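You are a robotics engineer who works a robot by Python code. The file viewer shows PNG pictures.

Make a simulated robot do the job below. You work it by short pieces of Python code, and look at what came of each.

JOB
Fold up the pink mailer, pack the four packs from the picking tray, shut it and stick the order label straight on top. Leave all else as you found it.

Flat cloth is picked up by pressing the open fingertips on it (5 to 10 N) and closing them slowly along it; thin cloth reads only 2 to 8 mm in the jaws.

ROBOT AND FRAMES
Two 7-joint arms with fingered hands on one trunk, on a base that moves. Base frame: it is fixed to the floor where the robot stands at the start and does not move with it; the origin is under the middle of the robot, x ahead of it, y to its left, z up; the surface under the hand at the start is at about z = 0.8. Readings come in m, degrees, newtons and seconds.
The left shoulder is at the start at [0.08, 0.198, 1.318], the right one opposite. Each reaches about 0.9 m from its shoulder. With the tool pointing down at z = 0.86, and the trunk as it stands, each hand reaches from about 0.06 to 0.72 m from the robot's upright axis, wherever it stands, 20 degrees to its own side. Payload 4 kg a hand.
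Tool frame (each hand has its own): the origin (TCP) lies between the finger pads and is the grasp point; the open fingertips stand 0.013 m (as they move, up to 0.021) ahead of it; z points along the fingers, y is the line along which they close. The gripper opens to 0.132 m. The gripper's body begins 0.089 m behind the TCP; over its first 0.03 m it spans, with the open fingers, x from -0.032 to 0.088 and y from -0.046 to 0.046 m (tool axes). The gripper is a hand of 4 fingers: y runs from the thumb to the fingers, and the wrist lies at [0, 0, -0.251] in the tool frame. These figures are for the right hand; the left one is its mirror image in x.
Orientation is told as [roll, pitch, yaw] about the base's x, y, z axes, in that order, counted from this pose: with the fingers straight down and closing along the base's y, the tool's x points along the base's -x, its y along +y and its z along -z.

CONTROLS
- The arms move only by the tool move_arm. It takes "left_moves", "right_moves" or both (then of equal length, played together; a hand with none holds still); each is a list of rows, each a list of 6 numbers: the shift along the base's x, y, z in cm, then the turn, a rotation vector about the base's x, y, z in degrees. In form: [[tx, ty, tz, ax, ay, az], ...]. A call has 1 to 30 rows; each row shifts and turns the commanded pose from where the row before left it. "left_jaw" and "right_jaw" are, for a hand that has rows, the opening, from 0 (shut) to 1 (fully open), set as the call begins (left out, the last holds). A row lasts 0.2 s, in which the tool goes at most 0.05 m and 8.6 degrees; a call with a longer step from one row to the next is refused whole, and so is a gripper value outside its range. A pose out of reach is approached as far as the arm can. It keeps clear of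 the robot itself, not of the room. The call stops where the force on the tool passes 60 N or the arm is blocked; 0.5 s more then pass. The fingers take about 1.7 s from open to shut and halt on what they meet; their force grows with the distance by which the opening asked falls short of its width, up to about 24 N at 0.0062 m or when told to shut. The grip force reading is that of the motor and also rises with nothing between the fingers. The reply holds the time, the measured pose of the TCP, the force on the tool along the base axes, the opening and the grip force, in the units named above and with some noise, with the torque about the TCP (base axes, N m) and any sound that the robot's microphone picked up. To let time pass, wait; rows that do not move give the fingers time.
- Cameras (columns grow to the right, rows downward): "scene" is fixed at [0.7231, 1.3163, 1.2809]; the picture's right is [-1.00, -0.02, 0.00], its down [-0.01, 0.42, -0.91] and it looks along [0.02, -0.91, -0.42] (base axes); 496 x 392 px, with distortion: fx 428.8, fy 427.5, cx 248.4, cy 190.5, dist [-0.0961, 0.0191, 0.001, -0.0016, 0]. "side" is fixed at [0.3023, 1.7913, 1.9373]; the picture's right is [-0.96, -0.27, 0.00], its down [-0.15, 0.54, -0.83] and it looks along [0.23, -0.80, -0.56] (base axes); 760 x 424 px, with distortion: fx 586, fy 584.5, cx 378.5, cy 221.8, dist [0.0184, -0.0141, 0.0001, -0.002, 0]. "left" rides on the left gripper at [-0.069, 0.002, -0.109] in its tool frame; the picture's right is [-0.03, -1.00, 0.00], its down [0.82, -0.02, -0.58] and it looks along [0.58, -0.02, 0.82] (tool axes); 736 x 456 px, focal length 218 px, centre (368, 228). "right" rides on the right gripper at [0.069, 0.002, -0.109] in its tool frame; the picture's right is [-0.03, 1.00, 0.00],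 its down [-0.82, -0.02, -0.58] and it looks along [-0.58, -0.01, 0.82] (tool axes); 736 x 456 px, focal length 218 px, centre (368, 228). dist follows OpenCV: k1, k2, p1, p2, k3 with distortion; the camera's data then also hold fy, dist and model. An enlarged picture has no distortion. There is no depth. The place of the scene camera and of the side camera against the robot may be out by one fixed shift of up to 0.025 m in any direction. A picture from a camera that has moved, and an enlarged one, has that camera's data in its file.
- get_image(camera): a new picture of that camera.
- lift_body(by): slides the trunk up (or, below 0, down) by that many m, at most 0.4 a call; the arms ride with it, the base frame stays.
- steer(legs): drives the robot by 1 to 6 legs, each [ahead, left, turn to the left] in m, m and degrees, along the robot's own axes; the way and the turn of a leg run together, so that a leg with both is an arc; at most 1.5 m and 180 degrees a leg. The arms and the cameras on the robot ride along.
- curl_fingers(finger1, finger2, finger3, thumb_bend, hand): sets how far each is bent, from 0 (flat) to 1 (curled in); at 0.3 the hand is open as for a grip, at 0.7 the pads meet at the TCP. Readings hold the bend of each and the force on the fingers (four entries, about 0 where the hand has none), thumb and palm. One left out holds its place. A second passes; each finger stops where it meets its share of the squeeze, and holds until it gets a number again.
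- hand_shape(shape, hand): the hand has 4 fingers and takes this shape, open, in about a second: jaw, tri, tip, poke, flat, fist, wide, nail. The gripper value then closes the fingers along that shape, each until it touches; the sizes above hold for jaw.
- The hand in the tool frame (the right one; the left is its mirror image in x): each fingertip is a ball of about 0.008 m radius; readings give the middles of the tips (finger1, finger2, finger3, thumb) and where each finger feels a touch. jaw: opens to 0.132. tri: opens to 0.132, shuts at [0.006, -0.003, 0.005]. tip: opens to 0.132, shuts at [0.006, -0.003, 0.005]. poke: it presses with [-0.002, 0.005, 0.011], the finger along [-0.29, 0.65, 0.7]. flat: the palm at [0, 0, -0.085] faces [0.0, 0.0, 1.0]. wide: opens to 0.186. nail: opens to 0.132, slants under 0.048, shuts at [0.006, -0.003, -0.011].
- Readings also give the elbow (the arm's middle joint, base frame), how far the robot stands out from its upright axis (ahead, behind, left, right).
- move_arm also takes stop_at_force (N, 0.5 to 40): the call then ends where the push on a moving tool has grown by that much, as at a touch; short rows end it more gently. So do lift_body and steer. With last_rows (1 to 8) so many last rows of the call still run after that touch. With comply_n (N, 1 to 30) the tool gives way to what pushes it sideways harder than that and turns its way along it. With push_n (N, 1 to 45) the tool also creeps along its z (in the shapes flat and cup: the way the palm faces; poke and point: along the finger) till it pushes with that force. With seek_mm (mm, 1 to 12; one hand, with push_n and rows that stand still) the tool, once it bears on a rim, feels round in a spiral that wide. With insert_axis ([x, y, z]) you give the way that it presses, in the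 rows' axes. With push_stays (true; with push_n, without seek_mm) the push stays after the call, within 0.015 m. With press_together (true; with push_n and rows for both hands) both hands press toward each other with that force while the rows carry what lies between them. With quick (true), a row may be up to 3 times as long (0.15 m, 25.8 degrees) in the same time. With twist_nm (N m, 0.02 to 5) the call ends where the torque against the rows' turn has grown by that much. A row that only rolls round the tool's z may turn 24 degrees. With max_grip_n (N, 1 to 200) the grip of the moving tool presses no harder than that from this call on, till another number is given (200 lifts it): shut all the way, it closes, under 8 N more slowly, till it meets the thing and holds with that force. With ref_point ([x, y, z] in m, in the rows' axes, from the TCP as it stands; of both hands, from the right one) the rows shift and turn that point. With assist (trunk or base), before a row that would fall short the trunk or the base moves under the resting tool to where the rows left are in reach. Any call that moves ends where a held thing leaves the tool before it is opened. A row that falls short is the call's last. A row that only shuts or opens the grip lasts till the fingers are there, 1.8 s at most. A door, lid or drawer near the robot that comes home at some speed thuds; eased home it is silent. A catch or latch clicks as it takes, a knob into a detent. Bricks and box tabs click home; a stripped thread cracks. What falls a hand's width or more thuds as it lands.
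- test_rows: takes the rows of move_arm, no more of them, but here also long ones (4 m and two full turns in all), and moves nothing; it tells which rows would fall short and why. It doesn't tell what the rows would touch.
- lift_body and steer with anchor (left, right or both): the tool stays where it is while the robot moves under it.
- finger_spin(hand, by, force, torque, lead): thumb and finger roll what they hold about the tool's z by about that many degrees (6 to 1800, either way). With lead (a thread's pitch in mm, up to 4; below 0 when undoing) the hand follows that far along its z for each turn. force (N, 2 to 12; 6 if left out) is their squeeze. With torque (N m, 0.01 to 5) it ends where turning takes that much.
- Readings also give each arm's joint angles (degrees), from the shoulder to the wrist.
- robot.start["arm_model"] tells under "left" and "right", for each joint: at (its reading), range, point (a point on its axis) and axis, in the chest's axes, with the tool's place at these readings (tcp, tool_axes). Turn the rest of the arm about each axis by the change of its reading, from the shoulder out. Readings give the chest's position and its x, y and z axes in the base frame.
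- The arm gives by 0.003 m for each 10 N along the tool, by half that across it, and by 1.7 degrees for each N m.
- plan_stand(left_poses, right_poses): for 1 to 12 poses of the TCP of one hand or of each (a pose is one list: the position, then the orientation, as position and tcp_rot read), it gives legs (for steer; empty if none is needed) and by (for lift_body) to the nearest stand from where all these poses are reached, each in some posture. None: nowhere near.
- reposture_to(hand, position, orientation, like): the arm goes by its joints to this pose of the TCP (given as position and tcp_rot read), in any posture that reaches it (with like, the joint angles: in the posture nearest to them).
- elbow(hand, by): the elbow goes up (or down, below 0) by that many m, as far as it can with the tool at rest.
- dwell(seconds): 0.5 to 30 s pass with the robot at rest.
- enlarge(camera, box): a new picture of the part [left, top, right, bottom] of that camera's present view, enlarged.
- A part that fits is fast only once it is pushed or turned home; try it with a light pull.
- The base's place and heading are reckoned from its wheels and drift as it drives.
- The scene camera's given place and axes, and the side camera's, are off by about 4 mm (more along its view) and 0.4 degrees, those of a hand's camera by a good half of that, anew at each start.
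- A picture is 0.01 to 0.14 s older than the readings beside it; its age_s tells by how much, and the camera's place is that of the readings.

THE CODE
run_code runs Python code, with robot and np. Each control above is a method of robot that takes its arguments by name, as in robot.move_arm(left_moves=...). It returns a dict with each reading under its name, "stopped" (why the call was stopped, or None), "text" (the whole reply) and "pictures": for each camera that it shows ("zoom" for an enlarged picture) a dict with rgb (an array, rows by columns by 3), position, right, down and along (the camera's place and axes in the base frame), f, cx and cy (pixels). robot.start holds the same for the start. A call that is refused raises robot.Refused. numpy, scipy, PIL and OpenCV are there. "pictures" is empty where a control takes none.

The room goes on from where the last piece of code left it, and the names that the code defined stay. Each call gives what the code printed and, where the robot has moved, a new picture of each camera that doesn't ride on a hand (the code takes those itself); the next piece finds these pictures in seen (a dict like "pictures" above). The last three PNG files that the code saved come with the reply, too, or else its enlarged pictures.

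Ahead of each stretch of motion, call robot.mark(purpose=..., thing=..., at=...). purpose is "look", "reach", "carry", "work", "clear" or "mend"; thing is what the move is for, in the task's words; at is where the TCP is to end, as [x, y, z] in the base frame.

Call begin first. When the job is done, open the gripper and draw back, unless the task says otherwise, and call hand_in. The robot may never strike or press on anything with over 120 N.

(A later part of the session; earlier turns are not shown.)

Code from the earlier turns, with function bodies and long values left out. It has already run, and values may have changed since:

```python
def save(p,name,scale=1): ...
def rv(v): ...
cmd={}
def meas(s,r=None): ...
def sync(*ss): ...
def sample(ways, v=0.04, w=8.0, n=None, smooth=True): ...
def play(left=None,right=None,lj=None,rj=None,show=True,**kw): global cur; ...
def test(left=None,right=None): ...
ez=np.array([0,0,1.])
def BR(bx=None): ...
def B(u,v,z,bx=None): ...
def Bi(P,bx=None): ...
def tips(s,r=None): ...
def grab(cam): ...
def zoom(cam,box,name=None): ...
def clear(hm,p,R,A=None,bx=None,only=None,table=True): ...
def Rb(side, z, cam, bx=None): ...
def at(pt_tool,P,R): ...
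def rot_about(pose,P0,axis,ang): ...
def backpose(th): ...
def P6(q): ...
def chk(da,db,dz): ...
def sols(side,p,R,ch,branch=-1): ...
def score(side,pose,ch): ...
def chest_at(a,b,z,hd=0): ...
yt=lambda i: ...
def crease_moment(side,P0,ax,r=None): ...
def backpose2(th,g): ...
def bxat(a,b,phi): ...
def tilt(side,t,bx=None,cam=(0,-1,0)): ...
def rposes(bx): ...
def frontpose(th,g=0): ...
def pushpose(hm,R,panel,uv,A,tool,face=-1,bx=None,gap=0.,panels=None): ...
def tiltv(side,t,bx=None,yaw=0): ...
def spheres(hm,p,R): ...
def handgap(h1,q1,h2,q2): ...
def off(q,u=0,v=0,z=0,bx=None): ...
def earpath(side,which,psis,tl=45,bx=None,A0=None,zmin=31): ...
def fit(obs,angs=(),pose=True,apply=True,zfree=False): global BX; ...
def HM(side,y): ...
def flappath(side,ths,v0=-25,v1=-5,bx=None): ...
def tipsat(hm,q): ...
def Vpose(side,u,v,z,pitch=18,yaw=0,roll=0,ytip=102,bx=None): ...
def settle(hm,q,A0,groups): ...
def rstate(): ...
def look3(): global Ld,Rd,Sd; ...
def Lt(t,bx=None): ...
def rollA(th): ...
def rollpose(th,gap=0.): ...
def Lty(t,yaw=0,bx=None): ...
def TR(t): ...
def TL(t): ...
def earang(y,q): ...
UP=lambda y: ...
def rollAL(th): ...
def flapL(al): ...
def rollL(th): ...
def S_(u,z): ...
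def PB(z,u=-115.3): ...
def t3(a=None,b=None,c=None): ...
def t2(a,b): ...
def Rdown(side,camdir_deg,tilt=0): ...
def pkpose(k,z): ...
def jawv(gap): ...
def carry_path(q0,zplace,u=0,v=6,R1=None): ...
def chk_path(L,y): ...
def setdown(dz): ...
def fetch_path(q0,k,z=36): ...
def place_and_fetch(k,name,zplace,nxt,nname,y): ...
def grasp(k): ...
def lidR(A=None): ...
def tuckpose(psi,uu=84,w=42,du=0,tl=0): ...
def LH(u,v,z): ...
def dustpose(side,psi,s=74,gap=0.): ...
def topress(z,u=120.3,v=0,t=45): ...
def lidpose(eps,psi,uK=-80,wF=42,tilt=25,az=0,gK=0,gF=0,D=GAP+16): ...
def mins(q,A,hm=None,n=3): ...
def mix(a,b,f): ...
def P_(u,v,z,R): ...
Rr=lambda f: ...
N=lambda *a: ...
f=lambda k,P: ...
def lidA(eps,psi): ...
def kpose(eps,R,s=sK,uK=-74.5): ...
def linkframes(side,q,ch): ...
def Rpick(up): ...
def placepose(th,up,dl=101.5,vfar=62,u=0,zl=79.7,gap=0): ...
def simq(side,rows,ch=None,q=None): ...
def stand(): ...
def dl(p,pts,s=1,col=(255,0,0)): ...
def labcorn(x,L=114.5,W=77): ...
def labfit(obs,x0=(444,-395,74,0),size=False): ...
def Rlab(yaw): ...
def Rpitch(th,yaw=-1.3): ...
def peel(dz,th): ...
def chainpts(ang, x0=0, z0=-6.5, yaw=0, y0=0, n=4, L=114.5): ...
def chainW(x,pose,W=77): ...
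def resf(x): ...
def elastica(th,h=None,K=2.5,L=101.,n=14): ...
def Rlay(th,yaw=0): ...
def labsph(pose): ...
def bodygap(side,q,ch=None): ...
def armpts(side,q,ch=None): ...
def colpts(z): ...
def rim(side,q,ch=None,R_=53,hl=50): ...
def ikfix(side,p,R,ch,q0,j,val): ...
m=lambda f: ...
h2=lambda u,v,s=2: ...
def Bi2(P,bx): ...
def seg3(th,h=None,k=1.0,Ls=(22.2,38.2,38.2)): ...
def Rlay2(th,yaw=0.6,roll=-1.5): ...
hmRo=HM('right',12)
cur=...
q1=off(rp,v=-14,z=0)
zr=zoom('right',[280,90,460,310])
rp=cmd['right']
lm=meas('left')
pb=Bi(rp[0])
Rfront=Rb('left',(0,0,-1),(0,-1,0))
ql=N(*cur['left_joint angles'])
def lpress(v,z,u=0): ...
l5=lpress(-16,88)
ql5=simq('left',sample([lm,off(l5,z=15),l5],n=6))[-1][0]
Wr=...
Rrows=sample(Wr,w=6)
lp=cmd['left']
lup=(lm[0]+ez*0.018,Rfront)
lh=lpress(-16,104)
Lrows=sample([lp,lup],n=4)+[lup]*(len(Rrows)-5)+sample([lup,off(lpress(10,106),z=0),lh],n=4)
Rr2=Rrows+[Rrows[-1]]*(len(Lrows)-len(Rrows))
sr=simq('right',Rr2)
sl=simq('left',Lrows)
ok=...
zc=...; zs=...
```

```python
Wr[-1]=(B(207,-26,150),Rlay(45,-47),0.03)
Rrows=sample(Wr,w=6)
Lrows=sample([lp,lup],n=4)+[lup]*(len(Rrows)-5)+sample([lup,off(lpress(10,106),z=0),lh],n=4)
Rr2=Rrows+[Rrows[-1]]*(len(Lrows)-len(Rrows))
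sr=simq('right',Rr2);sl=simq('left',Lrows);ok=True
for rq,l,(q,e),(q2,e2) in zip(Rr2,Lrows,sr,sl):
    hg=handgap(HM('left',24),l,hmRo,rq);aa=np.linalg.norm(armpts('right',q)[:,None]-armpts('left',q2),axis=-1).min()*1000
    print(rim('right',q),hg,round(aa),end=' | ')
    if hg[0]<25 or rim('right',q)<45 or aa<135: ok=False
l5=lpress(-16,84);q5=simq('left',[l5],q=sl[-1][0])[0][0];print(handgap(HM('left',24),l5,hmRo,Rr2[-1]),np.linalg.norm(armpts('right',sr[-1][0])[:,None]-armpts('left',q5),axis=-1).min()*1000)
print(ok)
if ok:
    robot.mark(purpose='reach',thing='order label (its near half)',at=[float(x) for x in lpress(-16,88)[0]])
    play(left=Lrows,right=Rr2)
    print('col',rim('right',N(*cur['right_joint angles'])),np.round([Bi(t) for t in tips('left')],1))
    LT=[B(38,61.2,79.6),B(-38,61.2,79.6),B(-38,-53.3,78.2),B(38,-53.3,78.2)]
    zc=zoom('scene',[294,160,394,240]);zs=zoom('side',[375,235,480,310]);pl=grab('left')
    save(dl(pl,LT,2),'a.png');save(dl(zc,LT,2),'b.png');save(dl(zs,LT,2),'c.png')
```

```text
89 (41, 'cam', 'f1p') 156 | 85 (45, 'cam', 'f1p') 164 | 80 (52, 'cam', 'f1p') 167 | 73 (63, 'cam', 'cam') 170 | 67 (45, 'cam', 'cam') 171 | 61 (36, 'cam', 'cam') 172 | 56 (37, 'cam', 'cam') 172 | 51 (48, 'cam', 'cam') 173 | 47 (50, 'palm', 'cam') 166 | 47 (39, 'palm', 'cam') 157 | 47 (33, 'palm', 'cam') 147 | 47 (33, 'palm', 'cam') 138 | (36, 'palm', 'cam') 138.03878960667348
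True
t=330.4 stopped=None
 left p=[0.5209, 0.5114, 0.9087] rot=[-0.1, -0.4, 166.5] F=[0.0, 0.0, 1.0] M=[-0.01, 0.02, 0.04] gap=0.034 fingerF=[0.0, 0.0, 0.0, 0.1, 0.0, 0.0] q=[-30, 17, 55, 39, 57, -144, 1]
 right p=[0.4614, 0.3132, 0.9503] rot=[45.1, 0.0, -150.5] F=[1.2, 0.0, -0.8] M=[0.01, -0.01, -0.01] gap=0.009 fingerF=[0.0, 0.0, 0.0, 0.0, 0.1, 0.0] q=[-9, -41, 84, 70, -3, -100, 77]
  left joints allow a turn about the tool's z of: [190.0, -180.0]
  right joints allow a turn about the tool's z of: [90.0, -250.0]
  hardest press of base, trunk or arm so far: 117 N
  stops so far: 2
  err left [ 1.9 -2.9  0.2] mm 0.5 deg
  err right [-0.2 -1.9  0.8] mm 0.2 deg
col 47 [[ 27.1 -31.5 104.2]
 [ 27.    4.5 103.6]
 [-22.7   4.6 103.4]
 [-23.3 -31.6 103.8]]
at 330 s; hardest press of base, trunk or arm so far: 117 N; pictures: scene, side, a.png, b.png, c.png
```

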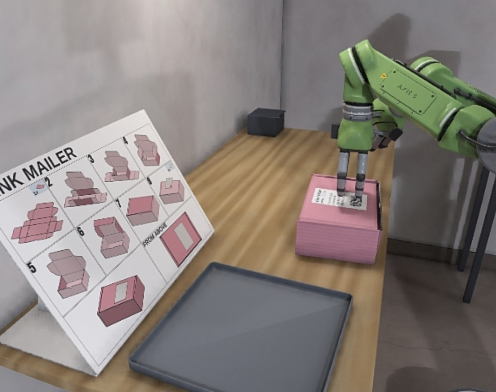

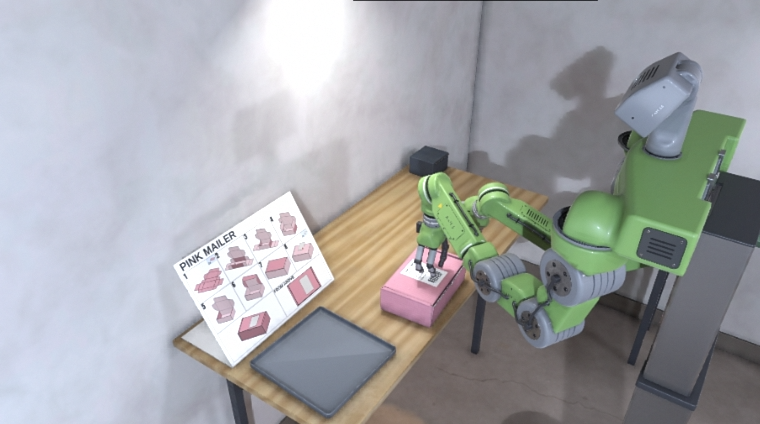

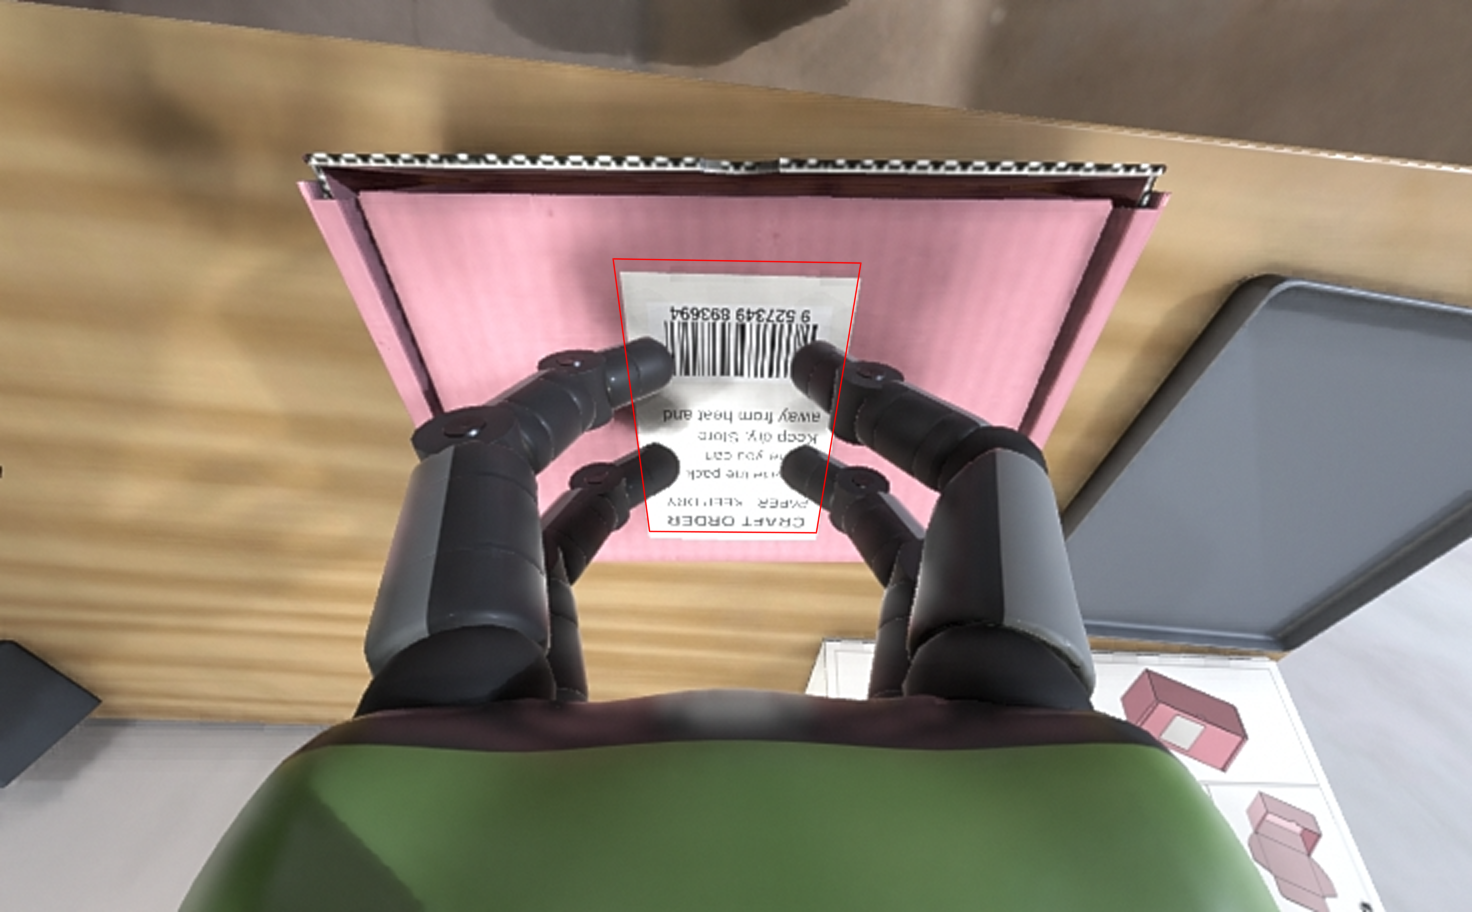

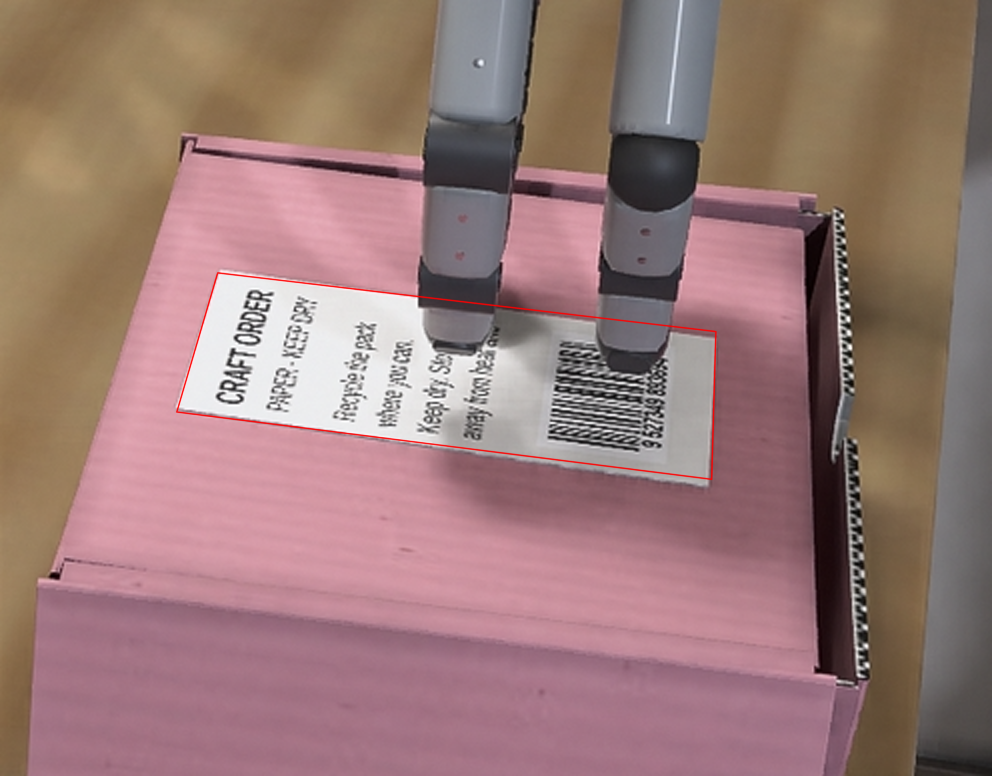

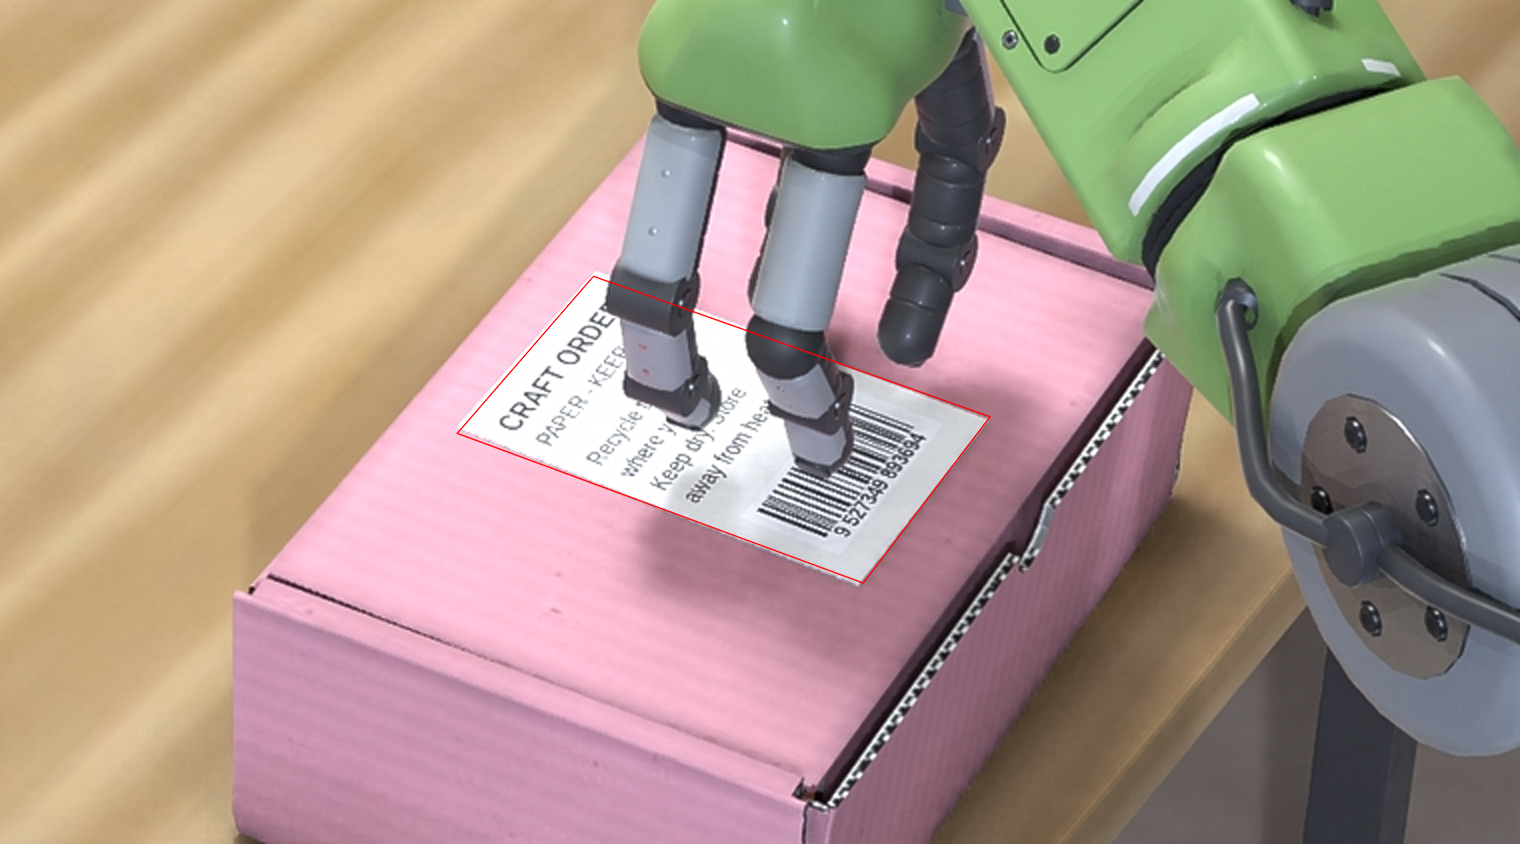

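```python
sync('left');lp=cmd['left'];l3=off(lp,u=-2,z=-12);l4=off(lp,u=-2,z=-26)
robot.mark(purpose='work',thing='order label (press it on)',at=[float(x) for x in off(lp,z=-16)[0]])
play(left=sample([lp,l3],n=2)+sample([l3,l4],n=4)+[l4]*3,stop_at_force=18)
print(np.round([Bi(t) for t in tips('left')],1),cur['right_wrist_force'])
zc=zoom('scene',[294,160,394,240]);save(dl(zc,LT,2),'b.png')
```

```text
t=332.4 stopped=None
 left p=[0.5221, 0.5142, 0.8915] rot=[-0.1, 0.8, 166.5] F=[-2.3, 1.1, 15.1] M=[0.02, -0.26, 0.02] gap=0.035 fingerF=[0.2, 6.4, 9.0, 0.0, 0.1, 0.0] q=[-30, 16, 52, 42, 54, -140, -2]
  left_mean force: [-2.36, 1.03, 15.17]
  left_touch: [None, [0.0221, 0.0245, 0.0143], [0.0225, -0.0239, 0.0147], None]
  right_mean force: [-0.03, 0.24, 0.06]
  left joints allow a turn about the tool's z of: [190.0, -190.0]
  hardest press of base, trunk or arm so far: 117 N
  stops so far: 2
  err left [0.7 0.9 8.8] mm 1.2 deg
[[ 22.7 -31.5  86.7]
 [ 23.6   4.7  87. ]
 [-26.1   5.7  87.2]
 [-26.3 -30.9  86.2]] [-0.2, -0.4, 0.1]
at 332 s; hardest press of base, trunk or arm so far: 117 N; pictures: scene, side, b.png
```

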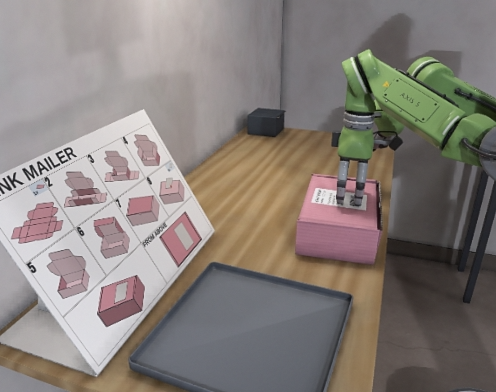

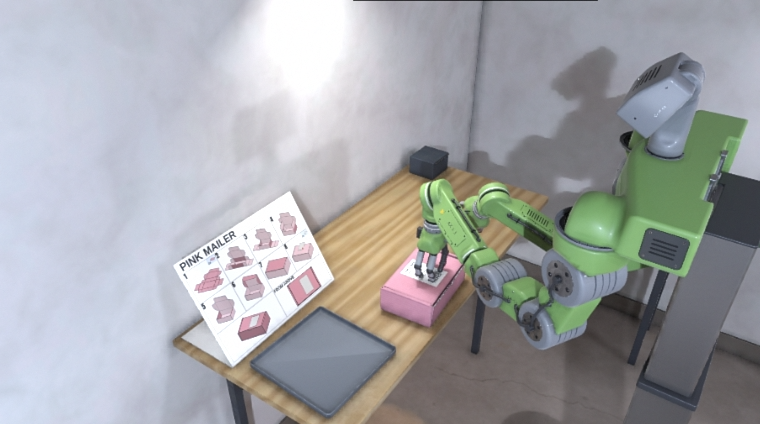

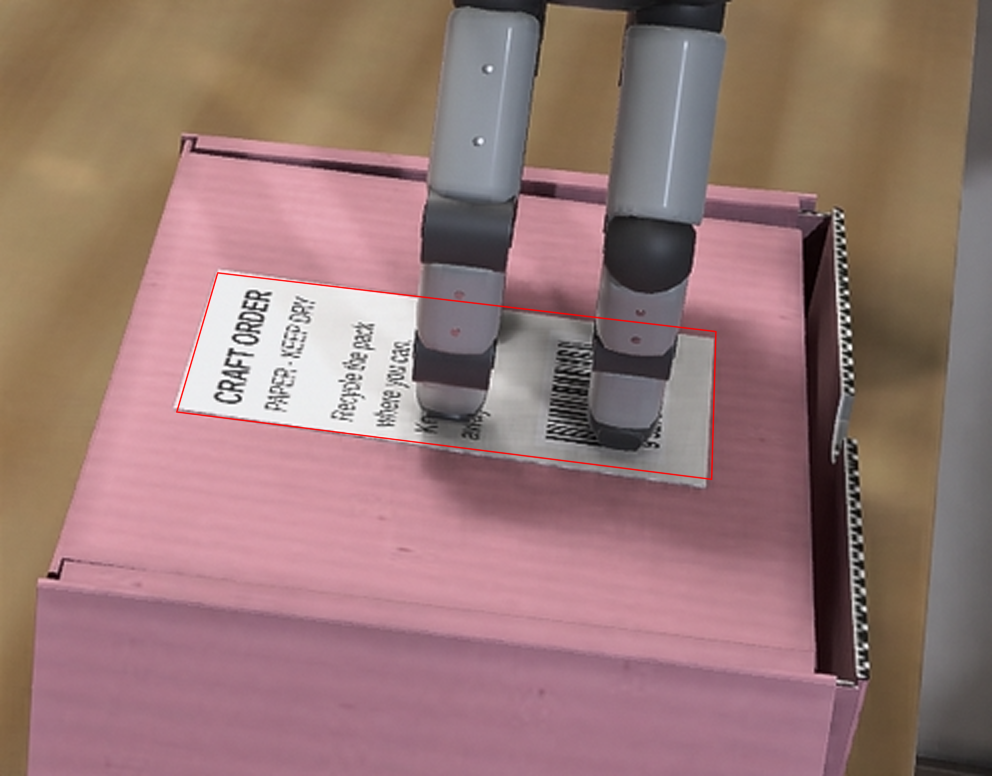

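```python
lp=cmd['left'];lm=meas('left');Pc=lp[0]+lp[1]@N(0,0,14)/1000
l6=off(rot_about(lp,Pc,BR()[:,0],4.0),z=-1)
q6=simq('left',[l6])[0][0];print(handgap(HM('left',24),off(l6,z=9),hmRo,meas('right')),np.linalg.norm(armpts('right',N(*cur['right_joint angles']))[:,None]-armpts('left',q6),axis=-1).min()*1000)
robot.mark(purpose='work',thing='order label (press its near end)',at=[float(x) for x in lm[0]])
play(left=sample([lp,l6],n=3)+[l6]*3)
print(np.round([Bi(t) for t in tips('left')],1))
zc=zoom('scene',[294,160,394,240]);save(dl(zc,LT,2),'b.png')
```

```text
(36, 'palm', 'cam') 133.28998425082685
t=334.1 stopped=None
 left p=[0.5202, 0.5145, 0.8917] rot=[0.2, 3.6, 166.6] F=[-0.9, -0.1, 18.3] M=[0.02, 0.47, -0.04] gap=0.032 fingerF=[11.6, 0.0, 0.1, 0.0, 7.5, 0.0] q=[-30, 13, 52, 46, 51, -139, -3]
  left_mean force: [-0.7, 0.66, 18.2]
  left_touch: [[-0.0237, 0.0232, 0.0142], None, None, [-0.0228, -0.0271, 0.0137]]
  right_mean force: [0.17, 0.04, 0.05]
  left joints allow a turn about the tool's z of: [180.0, -190.0]
  hardest press of base, trunk or arm so far: 117 N
  stops so far: 2
  err left [-0.2  0.9 10. ] mm 0.3 deg
[[ 22.9 -33.1  86.1]
 [ 24.9   3.9  87.2]
 [-22.3   3.9  88. ]
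 [-26.1 -32.6  85.4]]
at 334 s; hardest press of base, trunk or arm so far: 117 N; pictures: scene, side, b.png
```

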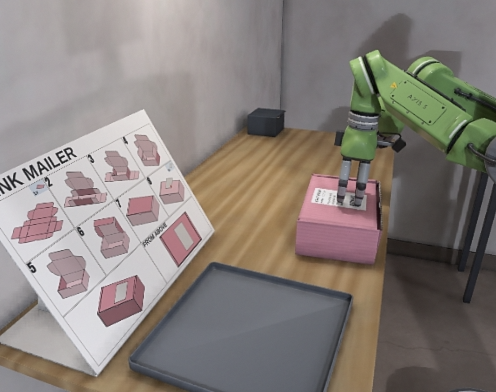

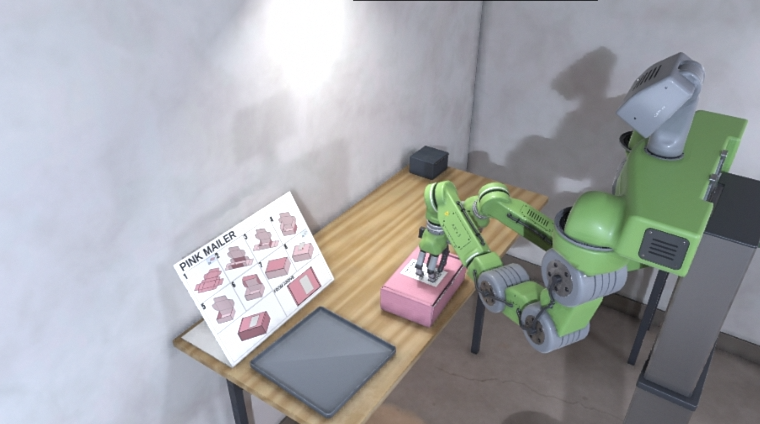

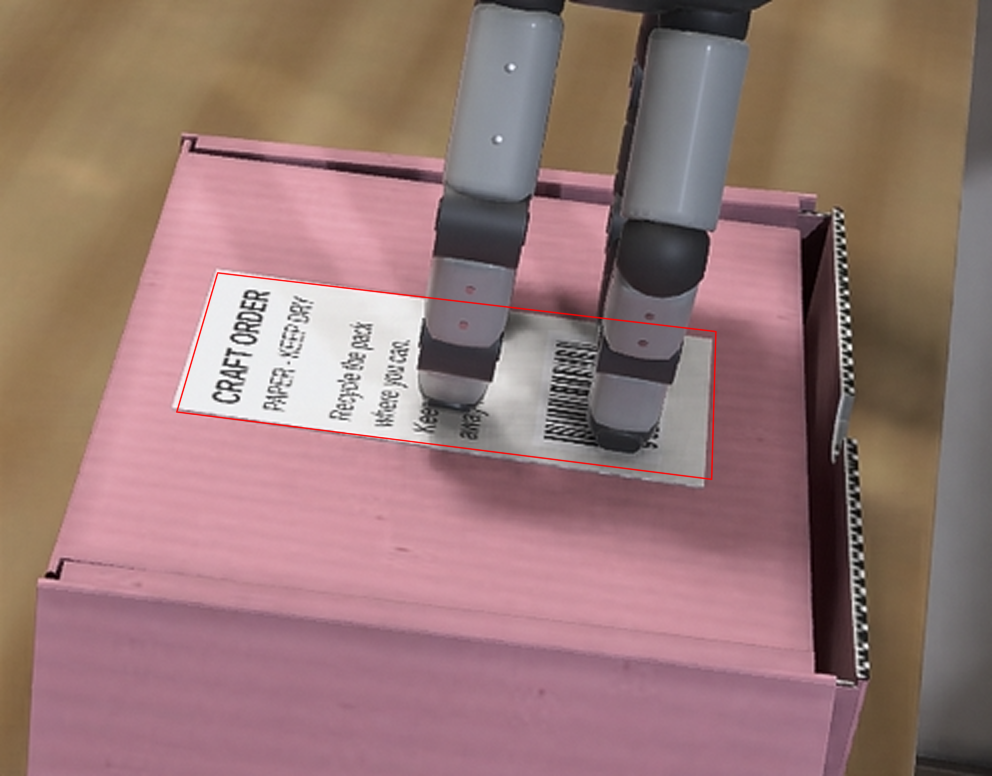

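```python
lp=cmd['left']
def lpress2(v,z,t=1.7,u=0.):
    R=rv(BR()[:,0]*t)@Rfront;return at([0,0,5],B(u,v,z),R)
e0=Bi(meas('left')[0])-Bi(lp[0]);print(e0)
pa=lpress2(-14,95)
robot.mark(purpose='work',thing='order label (press its centre strip)',at=[float(x) for x in lpress2(-14,87)[0]])
play(left=sample([lp,pa],n=3),show=False)
sync('left');pa=cmd['left']
dn=lpress2(-14,78.5)
play(left=[pa]*2+sample([pa,lpress2(-14,88)],n=1)+sample([lpress2(-14,88),dn],n=3)+[dn]*2,lj=jawv(4),stop_at_force=20)
print(np.round([Bi(t) for t in tips('left')],1))
if not cur['stopped']:
    dn2=lpress2(24,80,t=1.0)
    play(left=sample([cmd['left'],lpress2(-14,93)],n=2)+[lpress2(3,97),lpress2(22,95,t=1.2),lpress2(24,89,t=1.0)]+sample([lpress2(24,89,t=1.0),dn2],n=3)+[dn2]*2)
    print(np.round([Bi(t) for t in tips('left')],1))
zc=zoom('scene',[294,160,394,240]);save(dl(zc,LT,2),'b.png')
```

```text
[-0.8556 -0.4181 10.0273]
t=337.9 stopped=None
 left p=[0.5222, 0.5138, 0.893] rot=[0.1, 1.9, 166.7] F=[-2.6, 2.7, 15.8] M=[0.06, 0.07, -0.03] gap=0.005 fingerF=[3.9, 3.0, 4.1, 0.0, 5.1, 0.0] q=[-30, 15, 52, 43, 52, -139, -2]
  left_mean force: [-2.57, 2.09, 15.97]
  left_touch: [[-0.0187, 0.0079, 0.0137], [0.0169, 0.0087, 0.0143], [0.0185, -0.009, 0.0141], [-0.0205, -0.012, 0.0137]]
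  right_mean force: [0.26, -0.07, 0.0]
  left joints allow a turn about the tool's z of: [190.0, -190.0]
  hardest press of base, trunk or arm so far: 117 N
  stops so far: 2
  err left [ 1.4 -0.  10. ] mm 0.2 deg
[[  9.4 -30.7  88. ]
 [  9.7   4.9  89. ]
 [-11.    4.8  89. ]
 [-10.2 -31.3  87.7]]
t=340.4 stopped=None
 left p=[0.5598, 0.5057, 0.8948] rot=[0.2, 1.4, 166.7] F=[-2.9, 1.2, 14.1] M=[0.1, -0.04, -0.02] gap=0.004 fingerF=[0.1, 4.3, 3.5, 0.0, 6.5, 0.0] q=[-27, 26, 44, 38, 49, -134, -8]
  left_mean force: [-2.82, 1.73, 13.75]
  left_touch: [None, [0.0207, 0.009, 0.0137], [0.0192, -0.0074, 0.0138], [-0.0165, -0.011, 0.0142]]
  right_mean force: [0.07, 0.33, -0.13]
  left joints allow a turn about the tool's z of: [170.0, -190.0]
  hardest press of base, trunk or arm so far: 117 N
  stops so far: 2
  err left [ 1.9  0.6 10.3] mm 0.4 deg
[[  9.6   7.7  90. ]
 [  9.   43.3  90.7]
 [-10.7  44.8  90.3]
 [-10.9   7.1  89.6]]
at 340 s; hardest press of base, trunk or arm so far: 117 N; pictures: scene, side, b.png
```

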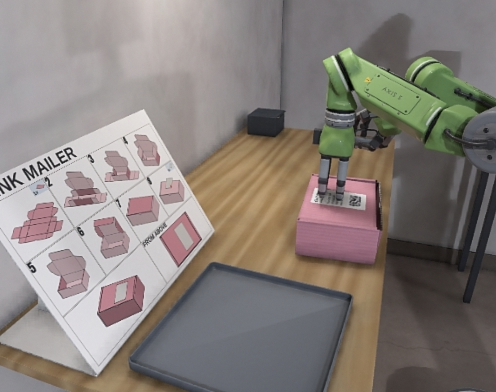

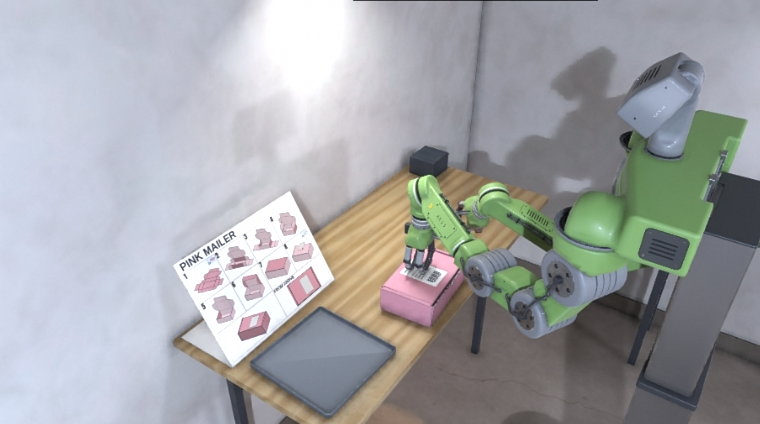

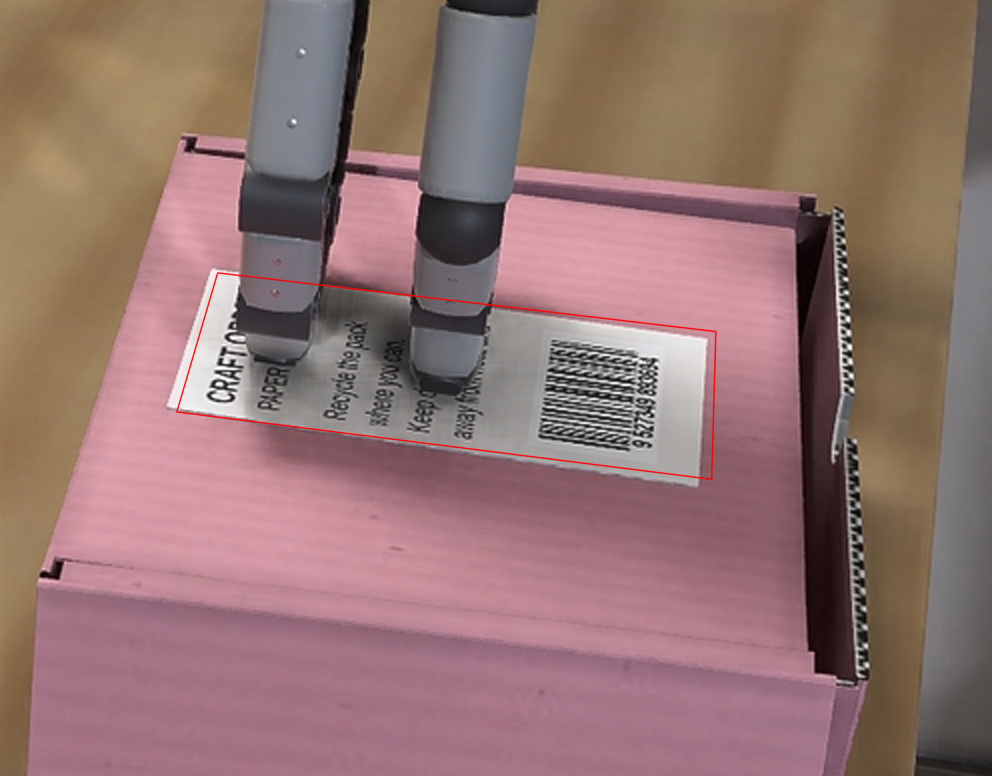

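```python
lp=cmd['left'];l7=off(lp,v=-6);l8=off(l7,z=30)
rp=meas('right');r1=(B(235,-15,205),Rlay(48,-52))
lfin=(B(-150,20,205),rv(BR()[:,1]*-20)@Rfront)
print(np.round(BR().T@lfin[1][:,2],2))
L2=sample([l8,(B(-25,18,160),mix(l8,lfin,0.2)[1]),lfin],v=0.03);R2=sample([rp,r1],n=len(L2))
sr=simq('right',R2);sl=simq('left',[l7,l8]+L2)[2:];ok=True
hW=lambda s:HM(s,70)
for rq,l,(q,e),(q2,e2) in zip(R2,L2,sr,sl):
    hg=handgap(hW('left'),l,hW('right'),rq);aa=np.linalg.norm(armpts('right',q)[:,None]-armpts('left',q2),axis=-1).min()*1000
    cr=min(v[0] for v in clear(hW('right'),*rq).values());cl=min(v[0] for v in clear(hW('left'),*l).values())
    print(np.round(q).astype(int),rim('right',q),np.round(q2).astype(int),rim('left',q2),hg,round(aa),cr,cl)
    if hg[0]<25 or rim('right',q)<44 or aa<135 or min(cr,cl)<10 or max(e,e2)>1e-3: ok=False
print(ok)
```

```text
[ 0.34  0.   -0.94]
[  -8  -39   84   69   -2 -101   77] 45 [ -26   23   54   36   58 -143   -2] 145 (55, 'f1p', 'cam') 169 44.2 47.1
[  -8  -37   85   68   -1 -103   77] 43 [ -24   20   60   35   63 -147   -1] 140 (64, 'f1p', 'cam') 189 51.4 64.0
[  -7  -36   86   67    0 -105   78] 42 [ -20   17   65   35   68 -149   -1] 135 (83, 'f1m', 'cam') 215 58.9 71.5
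[  -7  -35   87   65    1 -106   78] 40 [ -17   13   70   35   73 -151   -2] 129 (104, 'f1m', 'cam') 241 66.7 80.8
[  -6  -33   88   64    2 -108   78] 39 [ -12   10   74   35   78 -152   -3] 123 (131, 'f1m', 'cam') 270 74.6 92.9
[  -5  -32   89   63    3 -110   79] 38 [  -7    7   78   35   83 -154   -4] 119 (161, 'f1T', 'cam') 305 82.7 108.1
[  -5  -30   90   61    4 -112   79] 37 [  -2    5   80   34   88 -155   -7] 116 (197, 'f1T', 'cam') 344 90.8 126.3
False
at 340 s; hardest press of base, trunk or arm so far: 117 N; pictures: none, as the robot has not moved
```

```python
r1=(B(222,20,200),Rlay(45,-52));lfin=(B(-150,30,195),rv(BR()[:,1]*-25)@Rfront)
L2=sample([l8,(B(-30,20,158),mix(l8,lfin,0.25)[1]),lfin],v=0.03);R2=sample([rp,r1],n=len(L2))
sr=simq('right',R2);sl=simq('left',[l7,l8]+L2)[2:];ok=True
for rq,l,(q,e),(q2,e2) in zip(R2,L2,sr,sl):
    hg=handgap(hW('left'),l,hW('right'),rq);aa=np.linalg.norm(armpts('right',q)[:,None]-armpts('left',q2),axis=-1).min()*1000
    cr=min(v[0] for v in clear(hW('right'),*rq).values());cl=min(v[0] for v in clear(hW('left'),*l).values())
    print(rim('right',q),int(q2[5]),hg,round(aa),cr,cl)
    if hg[0]<25 or rim('right',q)<44 or aa<135 or min(cr,cl)<10 or max(e,e2)>1e-3: ok=False
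print(ok)
if ok:
    robot.mark(purpose='work',thing='lid (ease it forward to the front wall)',at=[float(x) for x in off(meas('left'),v=-5)[0]])
    play(left=sample([lp,l7],n=3))
    robot.mark(purpose='clear',thing='pink mailer',at=[float(x) for x in lfin[0]])
    play(left=sample([l7,off(l7,z=12)],n=2)+[l8],show=False)
    sync('right')
    if not cur['stopped']: play(left=L2,right=R2,lj=0.7,rj=0.7,max_grip_n=200)
    print('col',rim('right',N(*cur['right_joint angles'])))
    zc=zoom('scene',[284,160,394,275]);zs=zoom('side',[370,235,480,330]);pl=grab('left')
    save(pl,'a.png',2);save(zc,'b.png',2);save(zs,'c.png',2)
```

```text
46 -143 (55, 'f1p', 'cam') 173 43.2 46.9
45 -146 (68, 'f1p', 'cam') 197 49.5 59.4
45 -147 (90, 'f1m', 'cam') 224 56.2 66.6
45 -148 (115, 'f1m', 'cam') 253 63.3 77.8
47 -149 (145, 'f1T', 'cam') 289 70.6 93.6
51 -150 (182, 'f1T', 'cam') 331 78.1 113.5
True
t=341.5 stopped=None
 left p=[0.5548, 0.5059, 0.8937] rot=[0.1, 1.8, 166.8] F=[4.1, 0.2, 14.3] M=[0.05, -0.14, -0.02] gap=0.005 fingerF=[0.3, 3.0, 6.3, 0.1, 4.4, 0.1] q=[-28, 24, 45, 39, 49, -135, -8]
  left_touch: [[-0.0191, 0.008, 0.0148], [0.018, 0.0071, 0.0133], [0.0181, -0.0076, 0.0144], [-0.0206, -0.011, 0.0137]]
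  left joints allow a turn about the tool's z of: [170.0, -190.0]
  hardest press of base, trunk or arm so far: 117 N
  stops so far: 2
  err left [ 2.8 -0.6  9.2] mm 0.8 deg
t=344.4 stopped=None
 left p=[0.6009, 0.6509, 0.9954] rot=[25.2, -0.2, 166.8] F=[-0.1, 0.0, 0.0] M=[0.02, 0.02, -0.01] gap=0.129 fingerF=[0.0, 0.0, 0.0, 0.0, 0.1, 0.0] q=[1, 5, 76, 36, 88, -148, -14]
 right p=[0.5045, 0.2906, 1.0013] rot=[44.8, 0.2, -155.3] F=[0.0, 0.6, 0.4] M=[-0.01, 0.04, 0.0] gap=0.129 fingerF=[0.0, 0.0, 0.0, 0.0, 0.0, 0.0] q=[-8, -23, 84, 57, -1, -107, 81]
  left joints allow a turn about the tool's z of: [170.0, -200.0]
  right joints allow a turn about the tool's z of: [90.0, -250.0]
  hardest press of base, trunk or arm so far: 117 N
  stops so far: 2
  err left [2.6 1.2 0.9] mm 0.3 deg
  err right [1.6 0.7 1.8] mm 0.3 deg
col 49
at 344 s; hardest press of base, trunk or arm so far: 117 N; pictures: scene, side, a.png, b.png, c.png
```

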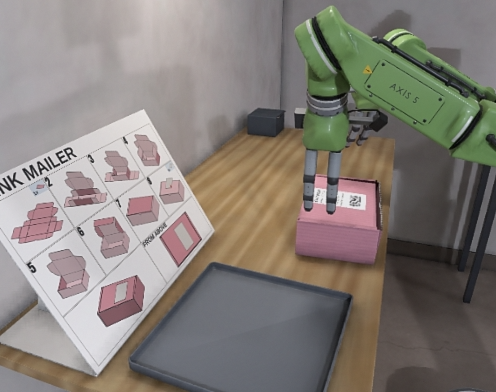

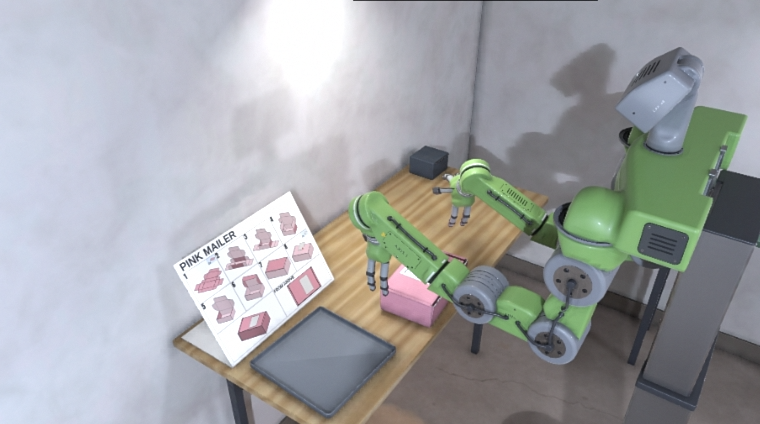

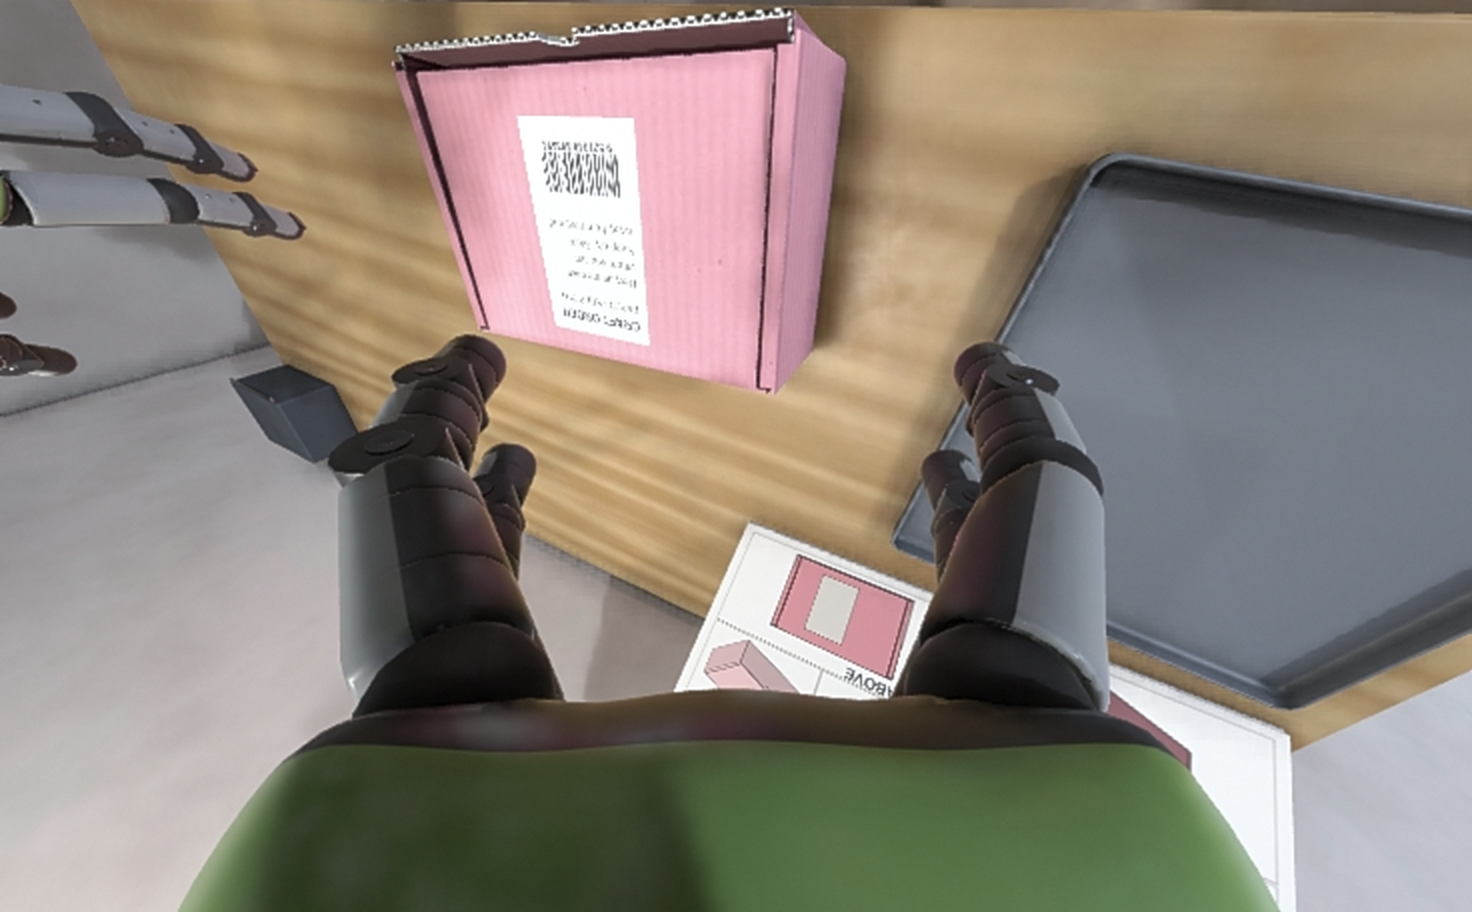

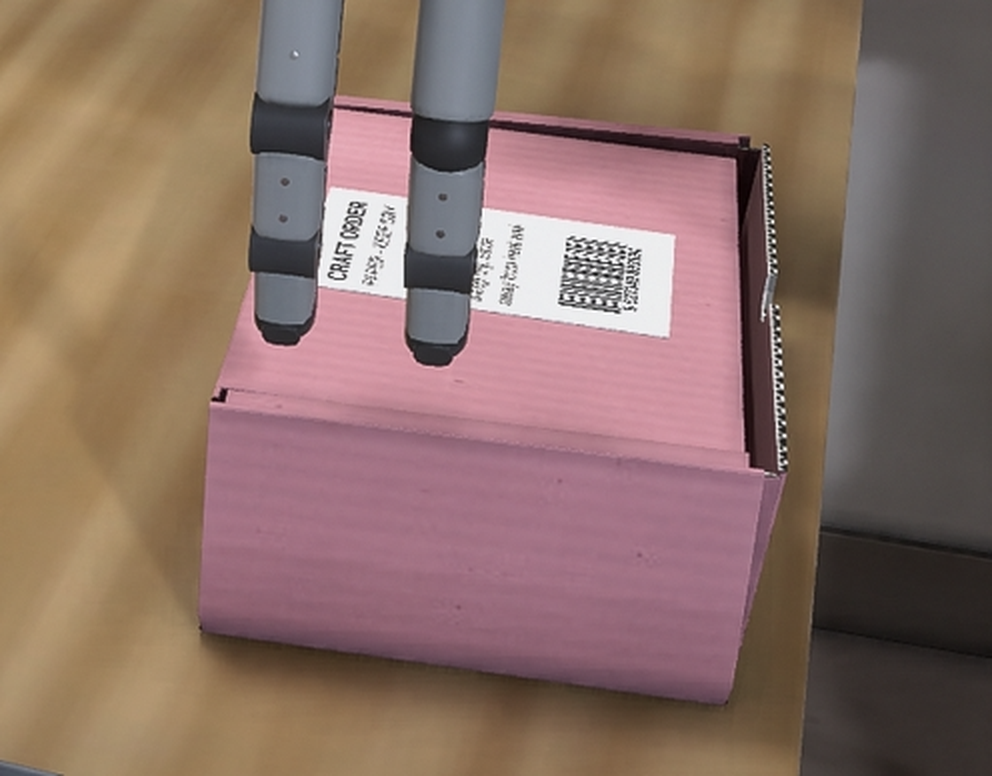

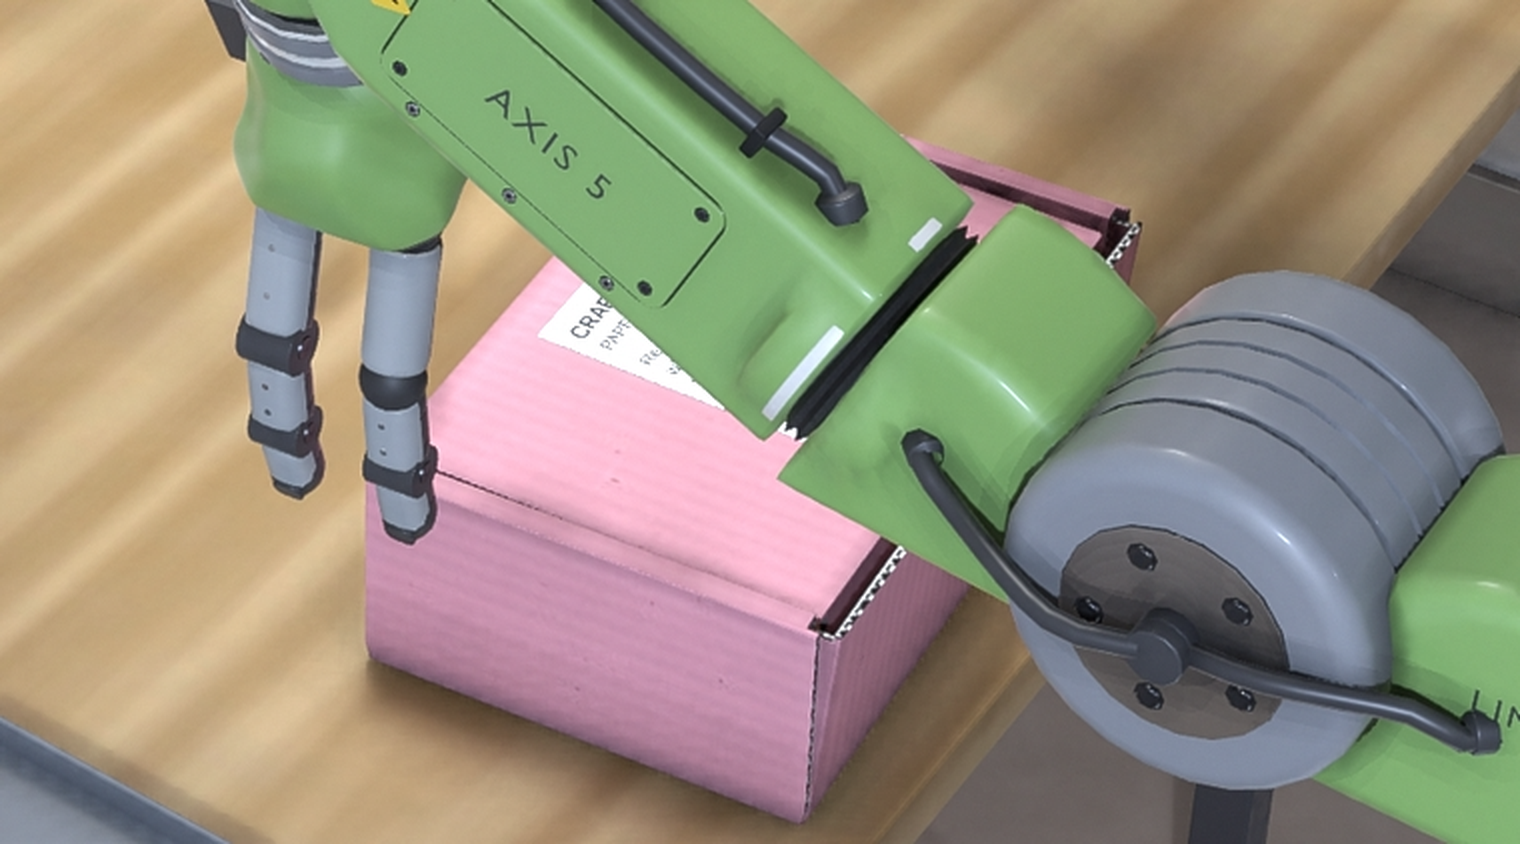

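```python
cur=robot.dwell(seconds=4)
zl=zoom('left',[180,0,440,205]);save(zl,'a.png',2)
zb=zoom('side',[275,255,335,320]);save(zb,'b.png',2)
zr=grab('right');save(zr,'c.png',2)
```

```text
at 348 s; hardest press of base, trunk or arm so far: 117 N; pictures: scene, side, a.png, b.png, c.png
```

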